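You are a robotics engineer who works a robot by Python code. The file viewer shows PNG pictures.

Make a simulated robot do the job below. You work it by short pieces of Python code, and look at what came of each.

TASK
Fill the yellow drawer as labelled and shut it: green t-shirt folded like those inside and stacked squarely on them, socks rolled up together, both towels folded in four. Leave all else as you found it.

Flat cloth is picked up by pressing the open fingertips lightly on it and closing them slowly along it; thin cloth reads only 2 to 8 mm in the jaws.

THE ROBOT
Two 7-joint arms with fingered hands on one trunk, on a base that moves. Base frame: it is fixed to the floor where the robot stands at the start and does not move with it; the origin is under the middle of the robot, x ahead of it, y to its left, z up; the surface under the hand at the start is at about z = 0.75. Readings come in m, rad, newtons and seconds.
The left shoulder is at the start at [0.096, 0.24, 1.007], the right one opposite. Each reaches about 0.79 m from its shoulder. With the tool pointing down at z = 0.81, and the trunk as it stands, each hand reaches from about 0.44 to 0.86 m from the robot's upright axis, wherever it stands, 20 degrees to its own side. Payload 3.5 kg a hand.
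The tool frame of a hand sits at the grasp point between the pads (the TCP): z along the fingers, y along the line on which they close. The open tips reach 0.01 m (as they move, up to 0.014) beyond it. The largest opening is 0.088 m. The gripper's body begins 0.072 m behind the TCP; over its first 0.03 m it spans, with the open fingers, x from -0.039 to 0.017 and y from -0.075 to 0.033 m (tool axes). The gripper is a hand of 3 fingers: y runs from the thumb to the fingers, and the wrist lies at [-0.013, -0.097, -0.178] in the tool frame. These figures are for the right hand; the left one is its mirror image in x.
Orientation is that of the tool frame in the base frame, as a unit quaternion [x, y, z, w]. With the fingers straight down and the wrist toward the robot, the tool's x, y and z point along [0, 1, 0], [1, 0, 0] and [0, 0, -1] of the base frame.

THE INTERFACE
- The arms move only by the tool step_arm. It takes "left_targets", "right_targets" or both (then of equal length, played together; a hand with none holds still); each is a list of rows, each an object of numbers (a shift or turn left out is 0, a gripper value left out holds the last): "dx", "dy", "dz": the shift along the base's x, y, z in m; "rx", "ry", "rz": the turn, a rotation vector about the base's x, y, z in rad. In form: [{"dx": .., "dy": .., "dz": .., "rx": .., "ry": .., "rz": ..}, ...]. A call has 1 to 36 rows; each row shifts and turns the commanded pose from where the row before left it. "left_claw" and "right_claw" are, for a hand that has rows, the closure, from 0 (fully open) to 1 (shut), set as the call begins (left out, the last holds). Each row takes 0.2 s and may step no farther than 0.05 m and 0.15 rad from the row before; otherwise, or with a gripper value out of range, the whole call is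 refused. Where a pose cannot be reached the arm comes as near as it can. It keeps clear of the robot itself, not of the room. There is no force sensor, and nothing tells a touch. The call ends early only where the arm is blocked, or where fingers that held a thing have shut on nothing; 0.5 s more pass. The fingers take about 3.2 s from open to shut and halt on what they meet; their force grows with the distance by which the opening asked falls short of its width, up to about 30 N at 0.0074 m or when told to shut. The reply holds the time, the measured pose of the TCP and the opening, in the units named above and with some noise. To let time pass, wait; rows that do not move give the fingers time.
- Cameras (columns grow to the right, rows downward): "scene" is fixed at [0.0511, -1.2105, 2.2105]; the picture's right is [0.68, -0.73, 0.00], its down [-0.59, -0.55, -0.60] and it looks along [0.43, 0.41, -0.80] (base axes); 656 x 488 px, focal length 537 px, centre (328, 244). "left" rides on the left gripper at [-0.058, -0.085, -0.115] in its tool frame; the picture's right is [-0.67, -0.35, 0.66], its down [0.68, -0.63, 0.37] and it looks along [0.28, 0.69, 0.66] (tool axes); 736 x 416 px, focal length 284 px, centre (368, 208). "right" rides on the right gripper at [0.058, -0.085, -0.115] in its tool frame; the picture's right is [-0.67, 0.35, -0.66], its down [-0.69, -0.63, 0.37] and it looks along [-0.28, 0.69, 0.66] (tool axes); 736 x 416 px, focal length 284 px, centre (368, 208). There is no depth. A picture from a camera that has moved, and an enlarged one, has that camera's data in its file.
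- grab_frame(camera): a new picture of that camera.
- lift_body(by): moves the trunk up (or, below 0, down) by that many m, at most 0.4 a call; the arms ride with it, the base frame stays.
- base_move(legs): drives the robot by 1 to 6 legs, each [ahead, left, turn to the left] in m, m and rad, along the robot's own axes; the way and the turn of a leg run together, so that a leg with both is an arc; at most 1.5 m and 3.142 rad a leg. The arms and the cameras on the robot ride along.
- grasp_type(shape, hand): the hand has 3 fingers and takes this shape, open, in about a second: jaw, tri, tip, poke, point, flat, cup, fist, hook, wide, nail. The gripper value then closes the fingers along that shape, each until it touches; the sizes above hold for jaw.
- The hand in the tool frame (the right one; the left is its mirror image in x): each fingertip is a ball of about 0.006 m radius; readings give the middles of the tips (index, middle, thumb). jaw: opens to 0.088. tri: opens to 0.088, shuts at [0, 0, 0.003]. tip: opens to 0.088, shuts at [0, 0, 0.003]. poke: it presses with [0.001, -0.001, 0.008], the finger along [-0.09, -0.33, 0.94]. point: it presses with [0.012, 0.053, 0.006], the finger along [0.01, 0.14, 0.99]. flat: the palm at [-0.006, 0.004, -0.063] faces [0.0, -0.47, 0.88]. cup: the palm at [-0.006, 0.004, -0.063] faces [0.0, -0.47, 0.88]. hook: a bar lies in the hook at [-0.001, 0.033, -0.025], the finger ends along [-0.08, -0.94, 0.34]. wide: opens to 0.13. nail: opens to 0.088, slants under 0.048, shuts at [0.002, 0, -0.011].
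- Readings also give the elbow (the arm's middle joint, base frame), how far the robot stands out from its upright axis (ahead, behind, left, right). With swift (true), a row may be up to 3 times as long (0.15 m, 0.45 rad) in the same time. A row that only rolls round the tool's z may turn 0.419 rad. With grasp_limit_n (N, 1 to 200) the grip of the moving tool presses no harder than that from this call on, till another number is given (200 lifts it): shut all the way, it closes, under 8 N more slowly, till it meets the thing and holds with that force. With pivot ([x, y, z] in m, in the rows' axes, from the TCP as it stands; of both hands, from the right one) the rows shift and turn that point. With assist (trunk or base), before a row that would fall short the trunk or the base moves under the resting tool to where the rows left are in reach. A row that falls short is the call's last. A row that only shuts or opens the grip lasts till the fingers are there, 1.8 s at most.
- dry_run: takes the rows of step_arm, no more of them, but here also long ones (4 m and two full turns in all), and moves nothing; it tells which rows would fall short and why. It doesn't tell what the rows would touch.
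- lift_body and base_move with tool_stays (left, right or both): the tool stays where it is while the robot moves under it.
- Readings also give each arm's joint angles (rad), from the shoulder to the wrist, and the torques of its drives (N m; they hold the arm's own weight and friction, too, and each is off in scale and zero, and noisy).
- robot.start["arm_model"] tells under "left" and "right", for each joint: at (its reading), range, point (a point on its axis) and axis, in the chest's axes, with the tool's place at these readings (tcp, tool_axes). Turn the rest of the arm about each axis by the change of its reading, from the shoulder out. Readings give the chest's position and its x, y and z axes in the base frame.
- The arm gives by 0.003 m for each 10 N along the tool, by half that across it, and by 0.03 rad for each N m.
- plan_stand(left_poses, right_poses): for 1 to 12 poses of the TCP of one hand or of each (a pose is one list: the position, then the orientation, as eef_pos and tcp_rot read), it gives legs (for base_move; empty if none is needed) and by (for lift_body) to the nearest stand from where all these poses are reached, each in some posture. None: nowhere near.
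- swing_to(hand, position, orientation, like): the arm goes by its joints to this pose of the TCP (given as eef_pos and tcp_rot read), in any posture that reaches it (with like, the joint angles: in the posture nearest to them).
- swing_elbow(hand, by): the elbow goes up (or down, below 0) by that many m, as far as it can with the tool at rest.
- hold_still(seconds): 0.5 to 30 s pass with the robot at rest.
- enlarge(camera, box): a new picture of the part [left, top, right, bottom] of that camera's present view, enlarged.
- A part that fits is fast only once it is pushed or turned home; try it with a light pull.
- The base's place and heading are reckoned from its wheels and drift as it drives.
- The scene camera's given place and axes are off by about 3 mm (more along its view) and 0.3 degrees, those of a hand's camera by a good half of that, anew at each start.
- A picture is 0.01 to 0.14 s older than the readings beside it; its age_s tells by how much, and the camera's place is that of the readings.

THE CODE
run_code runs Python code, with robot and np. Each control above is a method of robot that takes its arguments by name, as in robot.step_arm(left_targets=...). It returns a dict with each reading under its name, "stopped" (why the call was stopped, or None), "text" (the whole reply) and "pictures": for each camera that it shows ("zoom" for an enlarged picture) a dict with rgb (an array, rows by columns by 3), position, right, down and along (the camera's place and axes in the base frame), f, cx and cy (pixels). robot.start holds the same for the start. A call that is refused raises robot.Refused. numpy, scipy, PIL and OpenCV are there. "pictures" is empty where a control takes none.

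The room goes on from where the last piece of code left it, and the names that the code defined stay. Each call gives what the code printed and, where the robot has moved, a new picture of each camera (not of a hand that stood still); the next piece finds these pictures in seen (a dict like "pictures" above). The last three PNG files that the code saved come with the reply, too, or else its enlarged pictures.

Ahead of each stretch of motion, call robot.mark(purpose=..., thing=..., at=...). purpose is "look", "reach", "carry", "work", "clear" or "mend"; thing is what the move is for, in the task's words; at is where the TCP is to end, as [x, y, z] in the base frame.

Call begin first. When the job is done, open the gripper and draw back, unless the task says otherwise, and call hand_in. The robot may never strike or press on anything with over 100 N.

Request:
begin()

```text
The code runs in /workdir/runs/start0.
time_s: 0.0
left_eef_pos: [0.4077, 0.3581, 0.8919]
left_tcp_rot: [0.707, 0.707, -0.001, -0.001]
left_finger_gap: 0.0876
left_shape: jaw
left_fingertips: [[-0.0051, 0.0495, 0.0023], [0.009, 0.05, 0.0029], [-0.0007, -0.05, 0.0005]]
left_joint angles: [-0.436, 1.527, 1.0, 2.44, 1.773, -1.477, 1.222]
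left_joint torques: [1.19, 5.86, 5.11, -0.67, -0.28, 0.12, 0.03]
left_elbow: [0.082, 0.542, 1.025]
right_eef_pos: [0.5677, -0.0775, 0.906]
right_tcp_rot: [0.707, 0.707, -0.001, 0.0]
right_finger_gap: 0.0876
right_shape: jaw
right_fingertips: [[0.0052, 0.0489, 0.002], [-0.0088, 0.0502, 0.0024], [0.0004, -0.0505, 0.0011]]
right_joint angles: [1.866, 0.979, -1.204, 1.974, -2.611, 1.838, -2.304]
right_joint torques: [13.01, 3.35, 6.35, -0.31, -0.3, -0.23, -0.02]
right_elbow: [0.395, -0.369, 1.067]
trunk travel left (down, up): [-0.104, 0.35]
robot x, y, heading: [0.0002, 0.0, 0.001]
stands out: [0.63, 0.24, 0.61, 0.43]
chest position: [0.0693, 0.001, 1.0141]
chest axes: [[0.9475, -0.0003, -0.3197], [0.0, 1.0, -0.001], [0.3197, 0.001, 0.9475]]
at 0 s; pictures: scene, right, left
```

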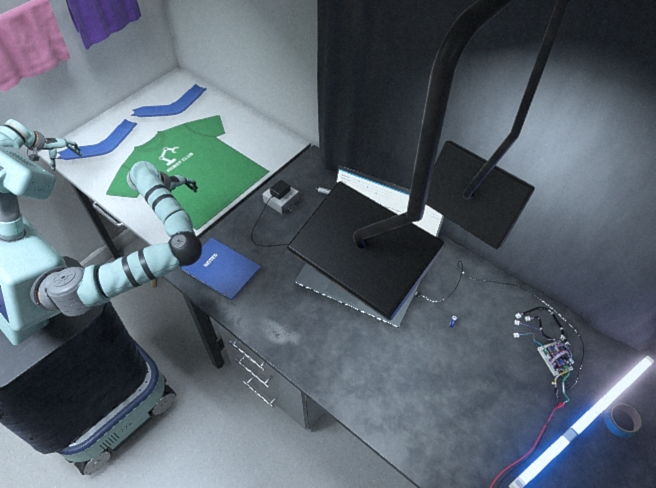

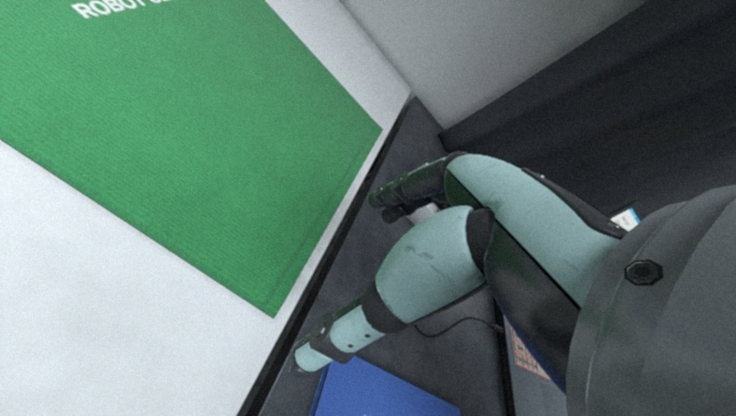

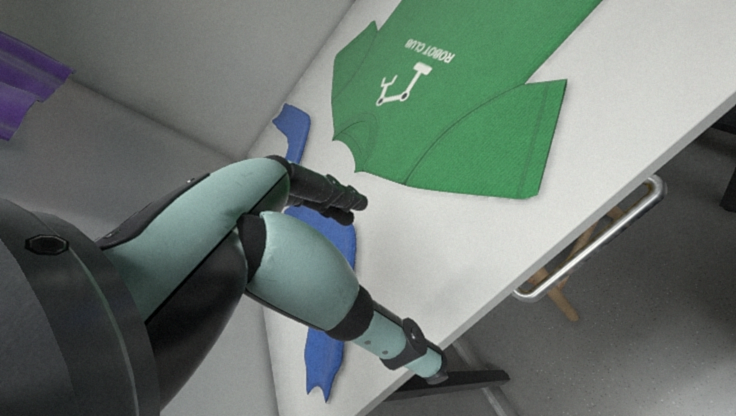

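```python
import numpy as np, cv2, json
from PIL import Image
print(robot.start.keys())
print({k:(v if k not in('pictures','text') else None) for k,v in robot.start.items()})
def save(p,name,scale=1):
    im=Image.fromarray(p['rgb'] if isinstance(p,dict) else p)
    if scale!=1: im=im.resize((int(im.width*scale),int(im.height*scale)),Image.LANCZOS)
    im.save(name)
for k,p in robot.start['pictures'].items():
    print(k,{a:(np.round(b,4).tolist() if a!='rgb' else b.shape) for a,b in p.items() if not isinstance(b,str)})
z=robot.enlarge(camera='scene',box=[0,0,330,245])
print(z['text'])
z1=z['pictures']['zoom']; print({a:(np.round(b,4).tolist() if a!='rgb' else b.shape) for a,b in z1.items()})
save(z1,'z1.png')
z=robot.enlarge(camera='scene',box=[0,180,330,425])
z2=z['pictures']['zoom']; save(z2,'z2.png')
```

```text
dict_keys(['stopped', 'text', 'time_s', 'left_eef_pos', 'left_tcp_rot', 'left_finger_gap', 'left_shape', 'left_fingertips', 'left_joint angles', 'left_joint torques', 'left_elbow', 'right_eef_pos', 'right_tcp_rot', 'right_finger_gap', 'right_shape', 'right_fingertips', 'right_joint angles', 'right_joint torques', 'right_elbow', 'trunk travel left (down, up)', 'robot x, y, heading', 'stands out', 'chest position', 'chest axes', 'pictures', 'arm_model'])
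{'stopped': None, 'text': None, 'time_s': 0.0, 'left_eef_pos': [0.4077, 0.3581, 0.8919], 'left_tcp_rot': [0.707, 0.707, -0.001, -0.001], 'left_finger_gap': 0.0876, 'left_shape': 'jaw', 'left_fingertips': [[-0.0051, 0.0495, 0.0023], [0.009, 0.05, 0.0029], [-0.0007, -0.05, 0.0005]], 'left_joint angles': [-0.436, 1.527, 1.0, 2.44, 1.773, -1.477, 1.222], 'left_joint torques': [1.19, 5.86, 5.11, -0.67, -0.28, 0.12, 0.03], 'left_elbow': [0.082, 0.542, 1.025], 'right_eef_pos': [0.5677, -0.0775, 0.906], 'right_tcp_rot': [0.707, 0.707, -0.001, 0.0], 'right_finger_gap': 0.0876, 'right_shape': 'jaw', 'right_fingertips': [[0.0052, 0.0489, 0.002], [-0.0088, 0.0502, 0.0024], [0.0004, -0.0505, 0.0011]], 'right_joint angles': [1.866, 0.979, -1.204, 1.974, -2.611, 1.838, -2.304], 'right_joint torques': [13.01, 3.35, 6.35, -0.31, -0.3, -0.23, -0.02], 'right_elbow': [0.395, -0.369, 1.067], 'trunk travel left (down, up)': [-0.104, 0.35], 'robot x, y, heading': [0.0002, 0.0, 0.001], 'stands out': [0.63, 0.24, 0.61, 0.43], 'chest position': [0.0693, 0.001, 1.0141], 'chest axes': [[0.9475, -0.0003, -0.3197], [0.0, 1.0, -0.001], [0.3197, 0.001, 0.9475]], 'pictures': None, 'arm_model': {'left': {'at': [-0.43616, 1.52734, 1.0006, 2.44049, 1.7736, -1.47637, 1.22103], 'range': [[-1.15192, 2.96706], [-0.40143, 2.56563], [-2.56563, 2.56563], [0.03491, 2.51327], [-2.86234, 2.86234], [-2.86234, 2.86234], [-3.00197, 3.00197]], 'point': [[0.0358, 0.172, 0.0004], [0.0273, 0.2388, 0.0023], [0.0145, 0.3282, 0.0011], [0.0082, 0.5405, 0.0144], [0.0821, 0.4999, 0.0601], [0.2064, 0.3687, 0.1317], [0.2519, 0.3687, 0.1008]], 'axis': [[0.0014, -0.9551, -0.2964], [0.9078, 0.1255, -0.4001], [0.1425, -0.9897, 0.0129], [0.5513, 0.0686, -0.8315], [-0.6392, 0.6753, -0.3681], [-0.8707, -0.2971, -0.392], [-0.8271, -0.0013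, 0.562]], 'slides': [False, False, False, False, False, False, False], 'tcp': [0.3554, 0.3562, -0.0055], 'tool_axes': [[-0.0009, 1.0, 0.001], [0.9466, 0.0005, 0.3223], [0.3223, 0.0013, -0.9466]]}, 'right': {'at': [1.86523, 0.97843, -1.20463, 1.97309, -2.61101, 1.83818, -2.30383], 'range': [[-1.15192, 2.96706], [-0.40143, 2.56563], [-2.56563, 2.56563], [0.03491, 2.51327], [-2.86234, 2.86234], [-2.86234, 2.86234], [-3.00197, 3.00197]], 'point': [[0.0359, -0.174, 0.0001], [0.0549, -0.2338, 0.0247], [0.1221, -0.282, 0.0611], [0.292, -0.3699, 0.1542], [0.3286, -0.2842, 0.177], [0.3535, -0.0923, 0.1959], [0.3989, -0.0923, 0.165]], 'axis': [[-0.0008, -0.9556, 0.2946], [0.2938, -0.2818, -0.9134], [0.7437, -0.5329, 0.4036], [-0.4893, -0.0226, 0.8718], [0.1278, 0.987, 0.0973], [0.0513, 0.5802, -0.8128], [0.8269, 0.0011, -0.5623]], 'slides': [False, False, False, False, False, False, False], 'tcp': [0.5024, -0.0794, 0.0588], 'tool_axes': [[-0.0007, 1.0, 0.001], [0.9467, 0.0003, 0.322], [0.322, 0.0011, -0.9467]]}}}
scene {'position': [0.0511, -1.2105, 2.2105], 'right': [0.6843, -0.7292, 0.0], 'down': [-0.5857, -0.5497, -0.5957], 'along': [0.4343, 0.4076, -0.8032], 'f': 536.9, 'cx': 328.0, 'cy': 244.0, 'age_s': 0.051, 'rgb': (488, 656, 3)}
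right {'position': [0.4816, -0.0187, 1.0203], 'right': [0.35, -0.6698, 0.6549], 'down': [-0.63, -0.6857, -0.3645], 'along': [0.6933, -0.285, -0.6619], 'f': 284.4, 'cx': 368.0, 'cy': 208.0, 'age_s': 0.026, 'rgb': (416, 736, 3)}
left {'position': [0.3231, 0.2993, 1.0077], 'right': [-0.3494, -0.6699, -0.6552], 'down': [-0.6303, 0.6854, -0.3646], 'along': [0.6932, 0.2856, -0.6618], 'f': 284.4, 'cx': 368.0, 'cy': 208.0, 'age_s': 0.036, 'rgb': (416, 736, 3)}
1.99 times; it has an f, cx and cy of its own
{'position': [0.0511, -1.2105, 2.2105], 'right': [0.6843, -0.7292, 0.0], 'down': [-0.5857, -0.5497, -0.5957], 'along': [0.4343, 0.4076, -0.8032], 'f': 1067.2, 'cx': 652.0, 'cy': 485.0, 'age_s': 0.051, 'rgb': (488, 656, 3)}
at 0 s; pictures: z1.png, z2.png
```

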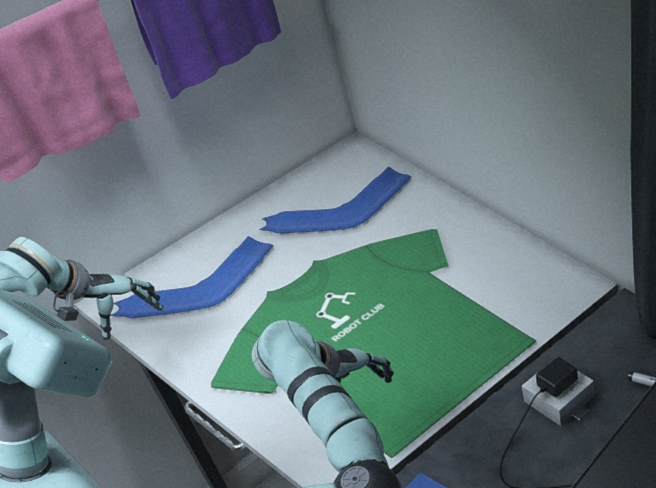

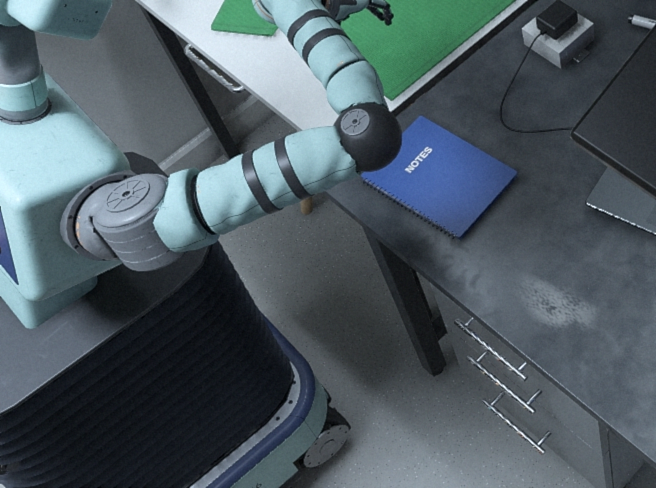

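```python
z=robot.enlarge(camera='scene',box=[50,150,190,255]); save(z['pictures']['zoom'],'z1.png')
z=robot.enlarge(camera='left',box=[440,130,736,416]); save(z['pictures']['zoom'],'z2.png')
z=robot.enlarge(camera='scene',box=[0,0,160,120]); save(z['pictures']['zoom'],'z3.png')
```

```text
at 0 s; pictures: z1.png, z2.png, z3.png
```

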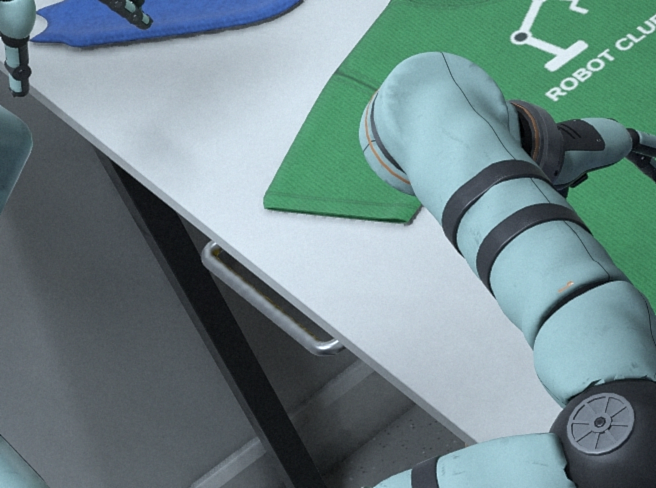

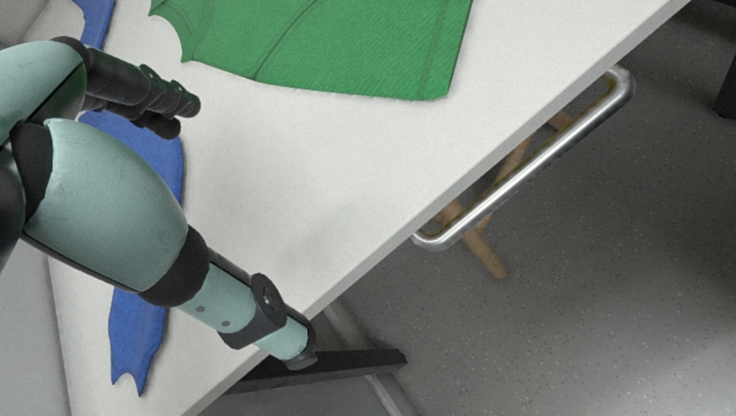

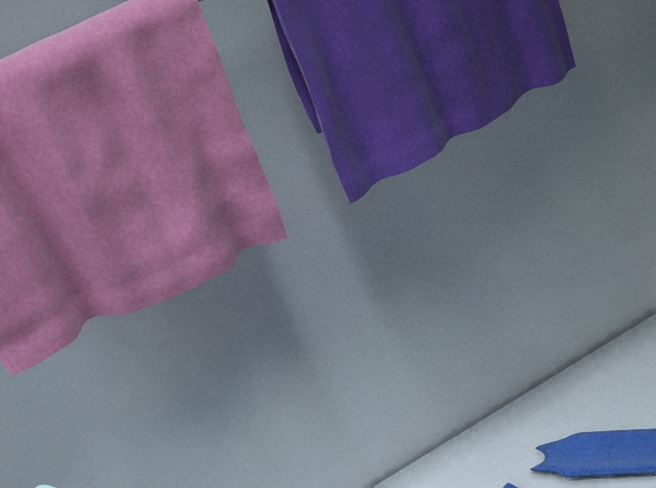

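```python
from scipy.spatial.transform import Rotation as Rot
def ray(p,u,v):
    d=np.array(p['along'])+np.array(p['right'])*(u-p['cx'])/p['f']+np.array(p['down'])*(v-p['cy'])/p['f']
    return np.array(p['position']),d/np.linalg.norm(d)
def onz(p,u,v,z):
    o,d=ray(p,u,v); return o+d*(z-o[2])/d[2]
def onplane(p,u,v,ax,val):
    o,d=ray(p,u,v); return o+d*(val-o[ax])/d[ax]
def proj(p,X):
    X=np.asarray(X,float)-np.array(p['position'])
    w=X@np.array(p['along'])
    return np.stack([p['cx']+p['f']*(X@np.array(p['right']))/w,p['cy']+p['f']*(X@np.array(p['down']))/w],-1)
def tri(*obs):
    A=np.zeros((3,3));b=np.zeros(3);R=[]
    for p,u,v in obs:
        o,d=ray(p,u,v);M=np.eye(3)-np.outer(d,d);A+=M;b+=M@o;R.append((o,M))
    X=np.linalg.solve(A,b)
    return X,[round(float(np.linalg.norm(M@(X-o))),4) for o,M in R]
def ortho(p,z,xr,yr,res=0.001,grid=0.05,name=None):
    # picture up = +x, picture left = +y
    xs=np.arange(xr[1],xr[0],-res);ys=np.arange(yr[1],yr[0],-res)
    X,Y=np.meshgrid(xs,ys,indexing='ij')
    P=np.stack([X,Y,np.full_like(X,z)],-1)
    uv=proj(p,P).astype(np.float32)
    w=(P-np.array(p['position']))@np.array(p['along'])
    uv[w<=0.01]=-10
    im=cv2.remap(p['rgb'],uv[...,0],uv[...,1],cv2.INTER_CUBIC)
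    im=np.ascontiguousarray(im)
    if grid:
        ov=im.copy()
        for x in np.arange(np.ceil(xr[0]/grid)*grid,xr[1],grid):
            r=int(round((xr[1]-x)/res));cv2.line(ov,(0,r),(im.shape[1],r),(255,255,0),1)
        for y in np.arange(np.ceil(yr[0]/grid)*grid,yr[1],grid):
            c=int(round((yr[1]-y)/res));cv2.line(ov,(c,0),(c,im.shape[0]),(255,255,0),1)
        im=cv2.addWeighted(im,0.75,ov,0.25,0)
        for x in np.arange(np.ceil(xr[0]/grid)*grid,xr[1],grid):
            r=int(round((xr[1]-x)/res));cv2.putText(im,'%.2f'%x,(2,r-2),0,0.38,(255,60,60),1)
        for y in np.arange(np.ceil(yr[0]/grid)*grid,yr[1],grid):
            c=int(round((yr[1]-y)/res));cv2.putText(im,'%.2f'%y,(c+1,11),0,0.38,(255,60,60),1)
    if name: Image.fromarray(im).save(name)
    return im
S0=robot.start['pictures']
zs=robot.enlarge(camera='scene',box=[0,0,330,245])['pictures']['zoom']
ortho(zs,0.75,(0.3,1.25),(-0.35,0.8),res=0.00115,name='o1.png')
ortho(S0['left'],0.75,(0.3,1.25),(-0.35,0.8),res=0.00115,name='o2.png')
ortho(S0['right'],0.75,(0.3,1.25),(-0.35,0.8),res=0.00115,name='o3.png')
print(tri((zs,211,387),(S0['left'],538,197)))
print(tri((zs,536,341),(S0['right'],383,129)))
print(tri((zs,388,456),(S0['right'],274,318)))
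print(tri((zs,267,291),(S0['left'],356,171)))
```

```text
(array([0.44860822, 0.2651337 , 0.75508146]), [0.0017, 0.0017])
(array([ 0.9327707 , -0.08334761,  0.75501232]), [0.0024, 0.0024])
(array([ 0.5668339 , -0.10180741,  0.76303712]), [0.0009, 0.0009])
(array([0.66374906, 0.3972547 , 0.75744827]), [0.0026, 0.0026])
at 0 s; pictures: o1.png, o2.png, o3.png
```

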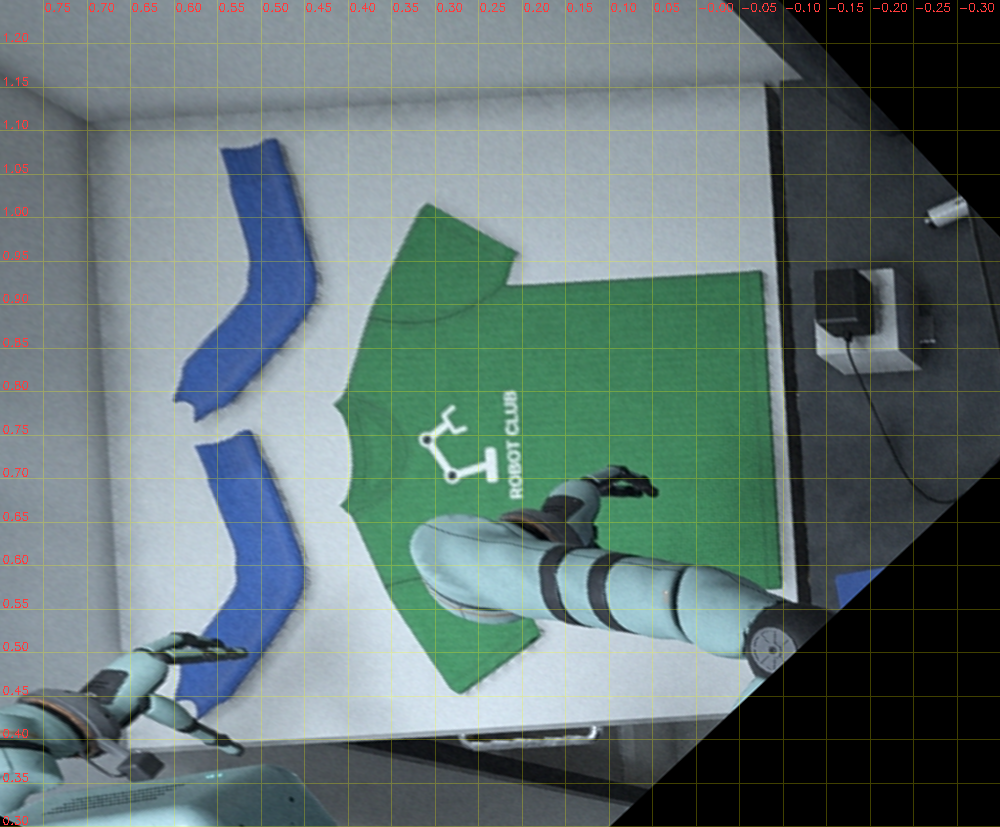

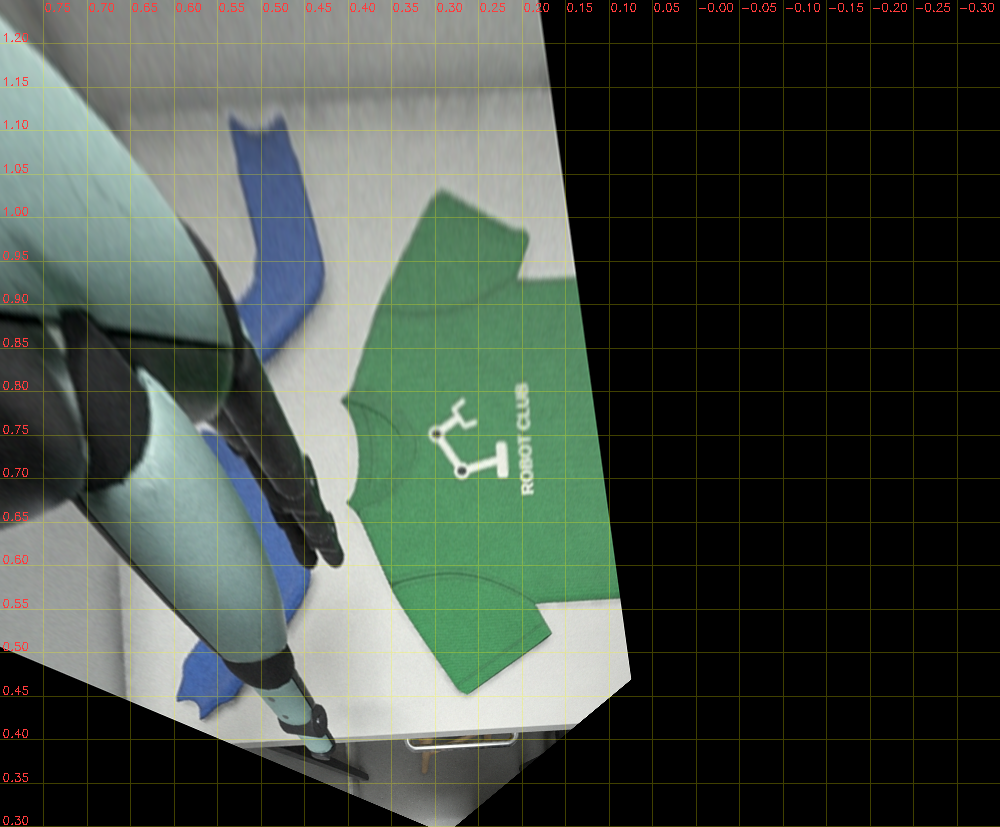

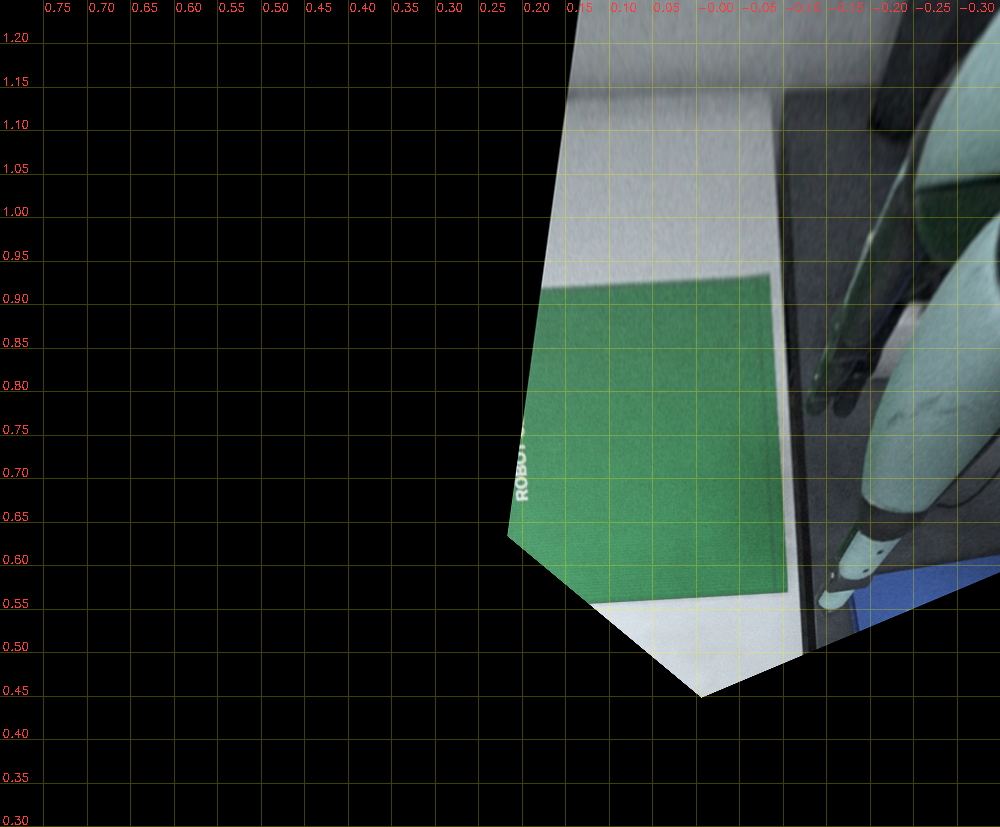

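```python
zh=robot.enlarge(camera='scene',box=[70,180,150,240])['pictures']['zoom']; save(zh,'z1.png')
zl=robot.enlarge(camera='left',box=[480,160,700,320])['pictures']['zoom']; save(zl,'z2.png')
zt=robot.enlarge(camera='left',box=[0,0,260,170])['pictures']['zoom']; save(zt,'z3.png')
print(zh['rgb'].shape,zl['rgb'].shape,zt['rgb'].shape)
```

```text
(488, 656, 3) (416, 736, 3) (416, 736, 3)
at 0 s; pictures: z1.png, z2.png, z3.png
```

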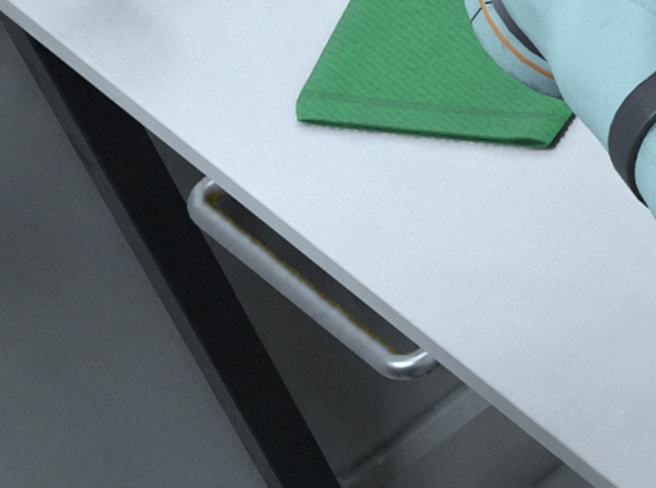

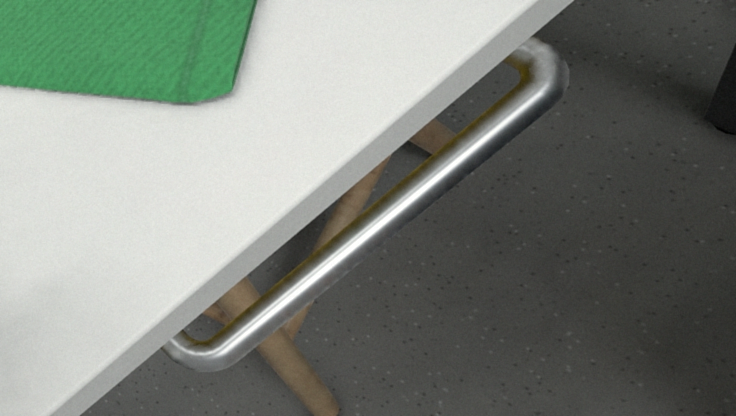

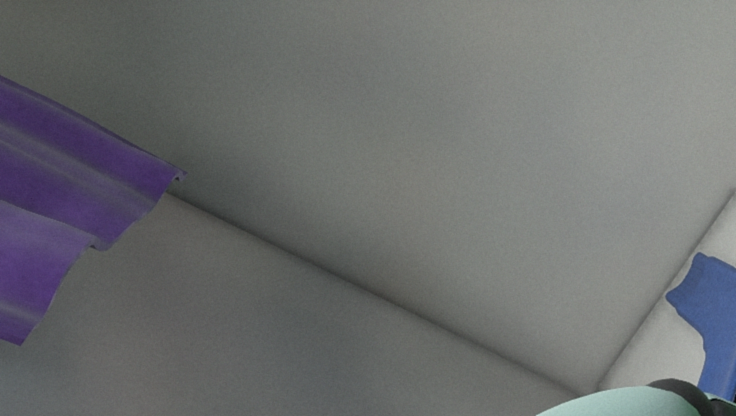

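```python
print('handle L',tri((zh,201,208),(zl,208,356)))
print('handle R',tri((zh,399,366),(zl,549,76)))
for (u,v) in [(185,174),(108,250),(22,346),(90,245)]:
  print(u,v,tri((zs,281,33),(zt,u,v)))
# table edge
for (u,v) in [(20,0),(300,230),(610,480)]: print(onz(zh,u,v,0.75))
for (u,v) in [(50,412),(300,203),(545,0)]: print(onz(zl,u,v,0.75))
for nm,(u,v) in dict(pinkR=(140,117),pinkL=(7,183),purL=(172,99),purR=(281,33),purB=(156,65),pinkTop=(100,0),pinkTop0=(0,29)).items():
    print(nm,[np.round(onplane(zs,u,v,1,y),3).tolist() for y in (0.45,0.5,0.55,0.6)])
print(onz(zs,356,130,0.75),onz(zs,618,288,0.75),onz(zs,118,276,0.75))
```

```text
handle L (array([0.41133253, 0.33505087, 0.67224432]), [0.0006, 0.0006])
handle R (array([0.41977625, 0.18578714, 0.67491374]), [0.0009, 0.0009])
185 174 (array([0.95100943, 0.59832882, 1.09497199]), [0.0007, 0.0007])
108 250 (array([0.95417371, 0.6509887 , 1.09221564]), [0.0287, 0.0287])
22 346 (array([0.94771815, 0.70537529, 1.08834463]), [0.0637, 0.0637])
90 245 (array([0.94963406, 0.64727306, 1.09737914]), [0.0318, 0.0318])
[0.40609707 0.42650591 0.75      ]
[0.41643099 0.21440918 0.75      ]
[0.42836324 0.00106727 0.75      ]
[0.40440807 0.37837335 0.75      ]
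[0.4094753  0.27620537 0.75      ]
[0.41314323 0.19502361 0.75      ]
pinkR [[0.591, 0.45, 1.162], [0.607, 0.5, 1.131], [0.624, 0.55, 1.099], [0.64, 0.6, 1.068]]
pinkL [[0.36, 0.45, 1.161], [0.369, 0.5, 1.129], [0.378, 0.55, 1.098], [0.387, 0.6, 1.066]]
purL [[0.652, 0.45, 1.166], [0.671, 0.5, 1.135], [0.689, 0.55, 1.103], [0.707, 0.6, 1.072]]
purR [[0.877, 0.45, 1.187], [0.902, 0.5, 1.156], [0.926, 0.55, 1.126], [0.951, 0.6, 1.095]]
purB [[0.649, 0.45, 1.23], [0.667, 0.5, 1.2], [0.685, 0.55, 1.171], [0.703, 0.6, 1.141]]
pinkTop [[0.607, 0.45, 1.356], [0.624, 0.5, 1.33], [0.641, 0.55, 1.304], [0.658, 0.6, 1.279]]
pinkTop0 [[0.458, 0.45, 1.373], [0.47, 0.5, 1.348], [0.482, 0.55, 1.323], [0.495, 0.6, 1.297]]
[1.11159568 0.70300019 0.75      ] [ 1.14792609 -0.08905115  0.75      ] [0.49060139 0.66182728 0.75      ]
at 0 s; pictures: none, as the robot has not moved
```

```python
from scipy.spatial.transform import Slerp
from scipy.interpolate import PchipInterpolator
TH=np.radians(3.05)
def T(u,v,z): return np.array([u*np.cos(TH)-v*np.sin(TH),u*np.sin(TH)+v*np.cos(TH),z])
def Ti(p): 
    p=np.asarray(p,float); return np.stack([p[...,0]*np.cos(TH)+p[...,1]*np.sin(TH),-p[...,0]*np.sin(TH)+p[...,1]*np.cos(TH),p[...,2]],-1)
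R0=Rot.from_matrix(np.array([[0,1,0],[1,0,0],[0,0,-1.]]).T)
def RT(yaw=0,tilt=0,roll=0):
    # degrees, yaw in table frame; tilt>0: fingers lean toward tool +y side (wrist lower); roll about the horizontal forward axis
    return Rot.from_euler('z',TH+np.radians(yaw))*Rot.from_euler('y',-np.radians(tilt))*Rot.from_euler('x',np.radians(roll))*R0
ST={'last':robot.start}
def pose(h,r=None):
    r=r or ST['last']; return np.array(r[h+'_eef_pos']),Rot.from_quat(r[h+'_tcp_rot'])
def P7(p,R): return [float(a) for a in p]+[float(a) for a in R.as_quat()]
def row(dp,dr): return dict(dx=float(dp[0]),dy=float(dp[1]),dz=float(dp[2]),rx=float(dr[0]),ry=float(dr[1]),rz=float(dr[2]))
for tilt in (50,65,80):
    print(tilt,robot.plan_stand(left_poses=[P7(T(0.43,0.2375,0.673),RT(0,tilt))])['text'])
    print(tilt,robot.plan_stand(left_poses=[P7(T(0.43,0.2375,0.673),RT(0,tilt)),P7(T(0.1,0.2375,0.673),RT(0,tilt))])['text'])
zr=robot.enlarge(camera='scene',box=[0,200,260,488])['pictures']['zoom']; save(zr,'z1.png')
print(robot.start['text'])
```

```text
50 legs: []
by: 0.0
50 legs: []
by: 0.0
65 legs: []
by: 0.0
65 legs: [[0.0, -0.075, 0.0]]
by: 0.0
80 legs: []
by: 0.0
80 legs: [[0.0, -0.075, 0.0]]
by: 0.0
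time_s: 0.0
left_eef_pos: [0.4077, 0.3581, 0.8919]
left_tcp_rot: [0.707, 0.707, -0.001, -0.001]
left_finger_gap: 0.0876
left_shape: jaw
left_fingertips: [[-0.0051, 0.0495, 0.0023], [0.009, 0.05, 0.0029], [-0.0007, -0.05, 0.0005]]
left_joint angles: [-0.436, 1.527, 1.0, 2.44, 1.773, -1.477, 1.222]
left_joint torques: [1.19, 5.86, 5.11, -0.67, -0.28, 0.12, 0.03]
left_elbow: [0.082, 0.542, 1.025]
right_eef_pos: [0.5677, -0.0775, 0.906]
right_tcp_rot: [0.707, 0.707, -0.001, 0.0]
right_finger_gap: 0.0876
right_shape: jaw
right_fingertips: [[0.0052, 0.0489, 0.002], [-0.0088, 0.0502, 0.0024], [0.0004, -0.0505, 0.0011]]
right_joint angles: [1.866, 0.979, -1.204, 1.974, -2.611, 1.838, -2.304]
right_joint torques: [13.01, 3.35, 6.35, -0.31, -0.3, -0.23, -0.02]
right_elbow: [0.395, -0.369, 1.067]
trunk travel left (down, up): [-0.104, 0.35]
robot x, y, heading: [0.0002, 0.0, 0.001]
stands out: [0.63, 0.24, 0.61, 0.43]
chest position: [0.0693, 0.001, 1.0141]
chest axes: [[0.9475, -0.0003, -0.3197], [0.0, 1.0, -0.001], [0.3197, 0.001, 0.9475]]
at 0 s; pictures: scene, z1.png
```

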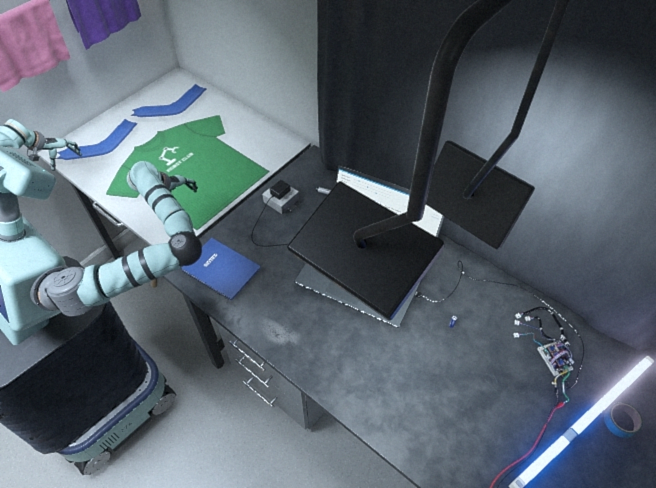

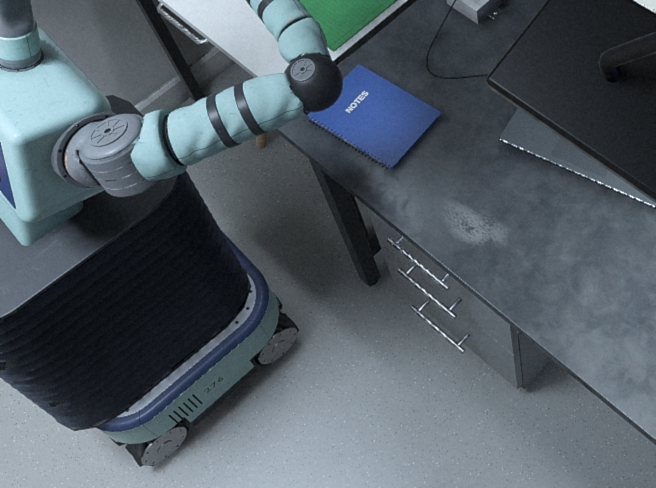

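```python
print(onz(zr,278,345,0.07),onz(zr,165,445,0.07))
for y in (-0.14,-0.17,-0.2): print(y,onplane(zr,187,180,1,y),onplane(zr,250,290,1,y),onplane(zr,0,312,1,y))

def smooth(t): return t*t*(3-2*t)
def make_path(start,wps,n=None,vmax=0.035,wmax=0.12,ease=True):
    """start=(p,R); wps=[(p,R or None),...] -> list of poses, one per row, along a smooth curve"""
    Ps=[np.array(start[0],float)];Rs=[start[1]]
    for p,R in wps:
        Ps.append(Ps[-1] if p is None else np.array(p,float));Rs.append(Rs[-1] if R is None else R)
    Ps=np.array(Ps)
    d=np.array([max(np.linalg.norm(Ps[i+1]-Ps[i])/vmax,(Rs[i+1]*Rs[i].inv()).magnitude()/wmax,1e-3) for i in range(len(Ps)-1)])
    s=np.r_[0,np.cumsum(d)]
    f=PchipInterpolator(s,Ps,axis=0); sl=Slerp(s,Rot.concatenate(Rs))
    N=n or max(1,int(np.ceil(s[-1]*(1.15 if ease else 1))))
    while True:
        t=np.arange(1,N+1)/N
        if ease and N>3: t=0.55*t+0.45*smooth(t)
        q=np.clip(t*s[-1],0,s[-1])
        out=[(f(a),sl(a)) for a in q]
        prev=start;ok=True
        for o in out:
            if np.linalg.norm(o[0]-prev[0])>0.0485 or (o[1]*prev[1].inv()).magnitude()>0.146: ok=False
            prev=o
        if ok: return out
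        N+=1
def to_rows(start,path):
    rows=[];prev=start
    for o in path:
        rows.append(row(o[0]-prev[0],(o[1]*prev[1].inv()).as_rotvec()));prev=o
    return rows
CMD={'left':None,'right':None}
def cur(h): return CMD[h] if CMD[h] is not None else pose(h)
def rep(r,full=False):
    ST['last']=r
    s='t=%.1f stopped=%s'%(r['time_s'],r['stopped'])
    for h in('left','right'):
        p,R=pose(h,r); e=''
        if CMD[h] is not None: e=' err=%s %.1fdeg'%(np.round((Ti(p)-Ti(CMD[h][0]))*1000,1).tolist(),np.degrees((R*CMD[h][1].inv()).magnitude()))
        s+='\n  %s uvz=%s gap=%.4f elbow=%s%s'%(h[0].upper(),np.round(Ti(p),4).tolist(),r[h+'_finger_gap'],np.round(Ti(r[h+'_elbow']),2).tolist(),e)
        if full: s+='\n    q=%s tau=%s'%(r[h+'_joint angles'],r[h+'_joint torques'])
    b=r['robot x, y, heading']
    s+='\n  base uv=%s hd=%.1f chest=%s trunk=%s'%(np.round(Ti([b[0],b[1],0])[:2],3).tolist(),np.degrees(b[2]-TH),np.round(Ti(r['chest position']),3).tolist(),r['trunk travel left (down, up)'])
    print(s)
    known=('time_s','left_','right_','trunk travel','robot x','stands out','chest ')
    for l in r['text'].split('\n'):
        if not l.startswith(known) and l.strip(): print('  >>',l)
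    return r
def plan(L=None,R=None,n=None,**kw):
    W={'left':L,'right':R};W={h:w for h,w in W.items() if w}
    N=n or 0
    while True:
        paths={h:make_path(cur(h),w,n=N or None,**kw) for h,w in W.items()}
        M=max(len(p) for p in paths.values())
        if all(len(p)==M for p in paths.values()): return paths
        N=M
def play(paths,lc=None,rc=None,dry=False,full=False,**kw):
    rows={h:to_rows(cur(h),p) for h,p in paths.items()}
    N=len(next(iter(rows.values())))
    if dry:
        k=int(np.ceil(N/36))
        a={h+'_targets':to_rows(cur(h),p[k-1::k][:35]+([p[-1]] if k>1 else [])) for h,p in paths.items()}
        r=robot.dry_run(**a);print('dry',N,'rows:',r['text']);return r
    for i in range(0,N,36):
        a={h+'_targets':rw[i:i+36] for h,rw in rows.items()}
        if i==0:
            if lc is not None: a['left_claw']=float(lc)
            if rc is not None: a['right_claw']=float(rc)
        r=robot.step_arm(**a,**kw)
        for h,p in paths.items(): CMD[h]=p[min(i+36,N)-1]
        if r['stopped']:
            rep(r,True)
            for h in paths: CMD[h]=None
            raise RuntimeError('stopped: '+str(r['stopped']))
    return rep(r,full)
def go(L=None,R=None,lc=None,rc=None,n=None,dry=False,full=False,vmax=0.035,wmax=0.12,ease=True,**kw):
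    return play(plan(L,R,n,vmax=vmax,wmax=wmax,ease=ease),lc,rc,dry,full,**kw)
def base_to(u,v,hd=0,**kw):
    b=ST['last']['robot x, y, heading'];g=T(u,v,0)
    dth=TH+np.radians(hd)-b[2]
    d=g[:2]-np.array(b[:2])
    # arc: displacement = V(dth) @ leg in the start axes
    c,s=np.cos(b[2]),np.sin(b[2]);dl=np.array([c*d[0]+s*d[1],-s*d[0]+c*d[1]])
    if abs(dth)>1e-4:
        V=np.array([[np.sin(dth),-(1-np.cos(dth))],[1-np.cos(dth),np.sin(dth)]])/dth; dl=np.linalg.solve(V,dl)
    r=robot.base_move(legs=[[float(dl[0]),float(dl[1]),float(dth)]],**kw)
    CMD['left']=CMD['right']=None
    return rep(r)
def mark(purpose,thing,at): robot.mark(purpose=purpose,thing=thing,at=[float(a) for a in at])
def claw(gap): return float(np.clip(1-gap/0.088,0,1))
def grab(c): return robot.grab_frame(camera=c)['pictures'][c]
def zoom(c,box): return robot.enlarge(camera=c,box=[int(b) for b in box])['pictures']['zoom']
def orthoT(p,z,ur,vr,res=0.001,grid=0.05,name=None,off=(0,0,0)):
    us=np.arange(ur[1],ur[0],-res);vs=np.arange(vr[1],vr[0],-res)
    U,V=np.meshgrid(us,vs,indexing='ij')
    P=np.stack([U*np.cos(TH)-V*np.sin(TH),U*np.sin(TH)+V*np.cos(TH),np.full_like(U,z)],-1)+np.array(off)
    uv=proj(p,P).astype(np.float32)
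    w=(P-np.array(p['position']))@np.array(p['along'])
    uv[w<=0.01]=-10
    im=np.ascontiguousarray(cv2.remap(p['rgb'],uv[...,0],uv[...,1],cv2.INTER_CUBIC))
    if grid:
        ov=im.copy()
        for x in np.arange(np.ceil(ur[0]/grid)*grid,ur[1],grid):
            r=int(round((ur[1]-x)/res));cv2.line(ov,(0,r),(im.shape[1],r),(255,255,0),1)
        for y in np.arange(np.ceil(vr[0]/grid)*grid,vr[1],grid):
            c=int(round((vr[1]-y)/res));cv2.line(ov,(c,0),(c,im.shape[0]),(255,255,0),1)
        im=cv2.addWeighted(im,0.75,ov,0.25,0)
        for x in np.arange(np.ceil(ur[0]/grid)*grid,ur[1],grid):
            r=int(round((ur[1]-x)/res));cv2.putText(im,'%.2f'%x,(2,r-2),0,0.4,(255,60,60),1)
        for y in np.arange(np.ceil(vr[0]/grid)*grid,vr[1],grid):
            c=int(round((vr[1]-y)/res));cv2.putText(im,'%.2f'%y,(c+1,11),0,0.4,(255,60,60),1)
    if name: Image.fromarray(im).save(name)
    return im
zs0=zoom('scene',[50,55,320,256])
orthoT(zs0,0.755,(0.38,1.18),(-0.2,0.68),res=0.0009,name='o1.png');
```

```text
[ 0.16298203 -0.19101135  0.07      ] [-0.14979444 -0.19313249  0.07      ]
-0.14 [ 0.20010572 -0.14        0.75051458] [ 0.18545696 -0.14        0.27615758] [-0.15500679 -0.14        0.76441065]
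-0.17 [ 0.19592994 -0.17        0.79142963] [ 0.1816917  -0.17        0.33036615] [-0.14923079 -0.17        0.80493627]
-0.2 [ 0.19175416 -0.2         0.83234468] [ 0.17792644 -0.2         0.38457472] [-0.1434548 -0.2        0.8454619]
at 0 s; pictures: o1.png
```

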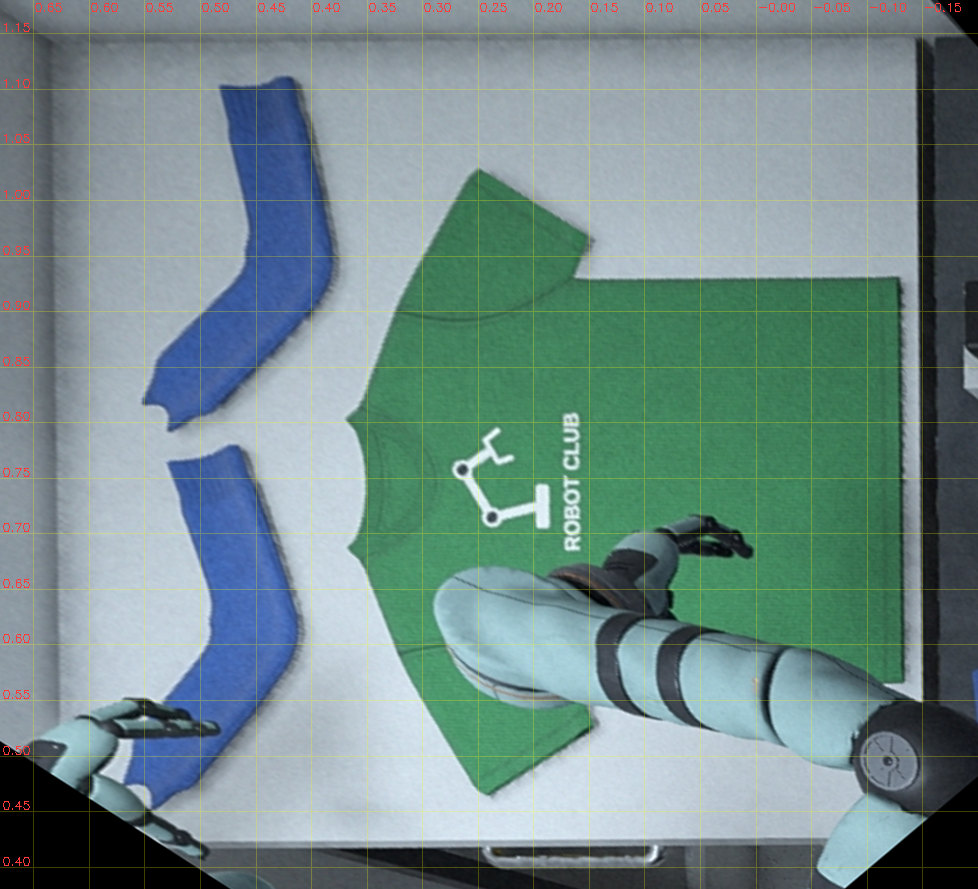

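```python
Rh=RT(0,58)
pre=T(0.345,0.2375,0.70)
mark('reach','yellow drawer handle',pre)
base_to(-0.22,-0.02,0)
go(L=[(pre,Rh)],dry=True)
```

```text
t=2.3 stopped=None
  L uvz=[0.1855, 0.3384, 0.8914] gap=0.0876 elbow=[-0.14, 0.52, 1.02]
  R uvz=[0.3453, -0.097, 0.9051] gap=0.0876 elbow=[0.17, -0.39, 1.07]
  base uv=[-0.222, -0.021] hd=0.3 chest=[-0.153, -0.019, 1.014] trunk=[-0.104, 0.35]
dry 10 rows: left hand would fall short: row 7, 8, 9, 10 (row 7: joint 1, 7 at its end (1 is at the shoulder); short by 0.011 m and 0.035 rad; another posture of the arm reaches the last pose; with assist the robot looks for a place from which the rows are in reach)
left fingertips at the last pose, as now bent (base frame): [[0.358, 0.251, 0.743], [0.359, 0.265, 0.743], [0.305, 0.254, 0.659]]
at 2 s; pictures: scene, right, left
```

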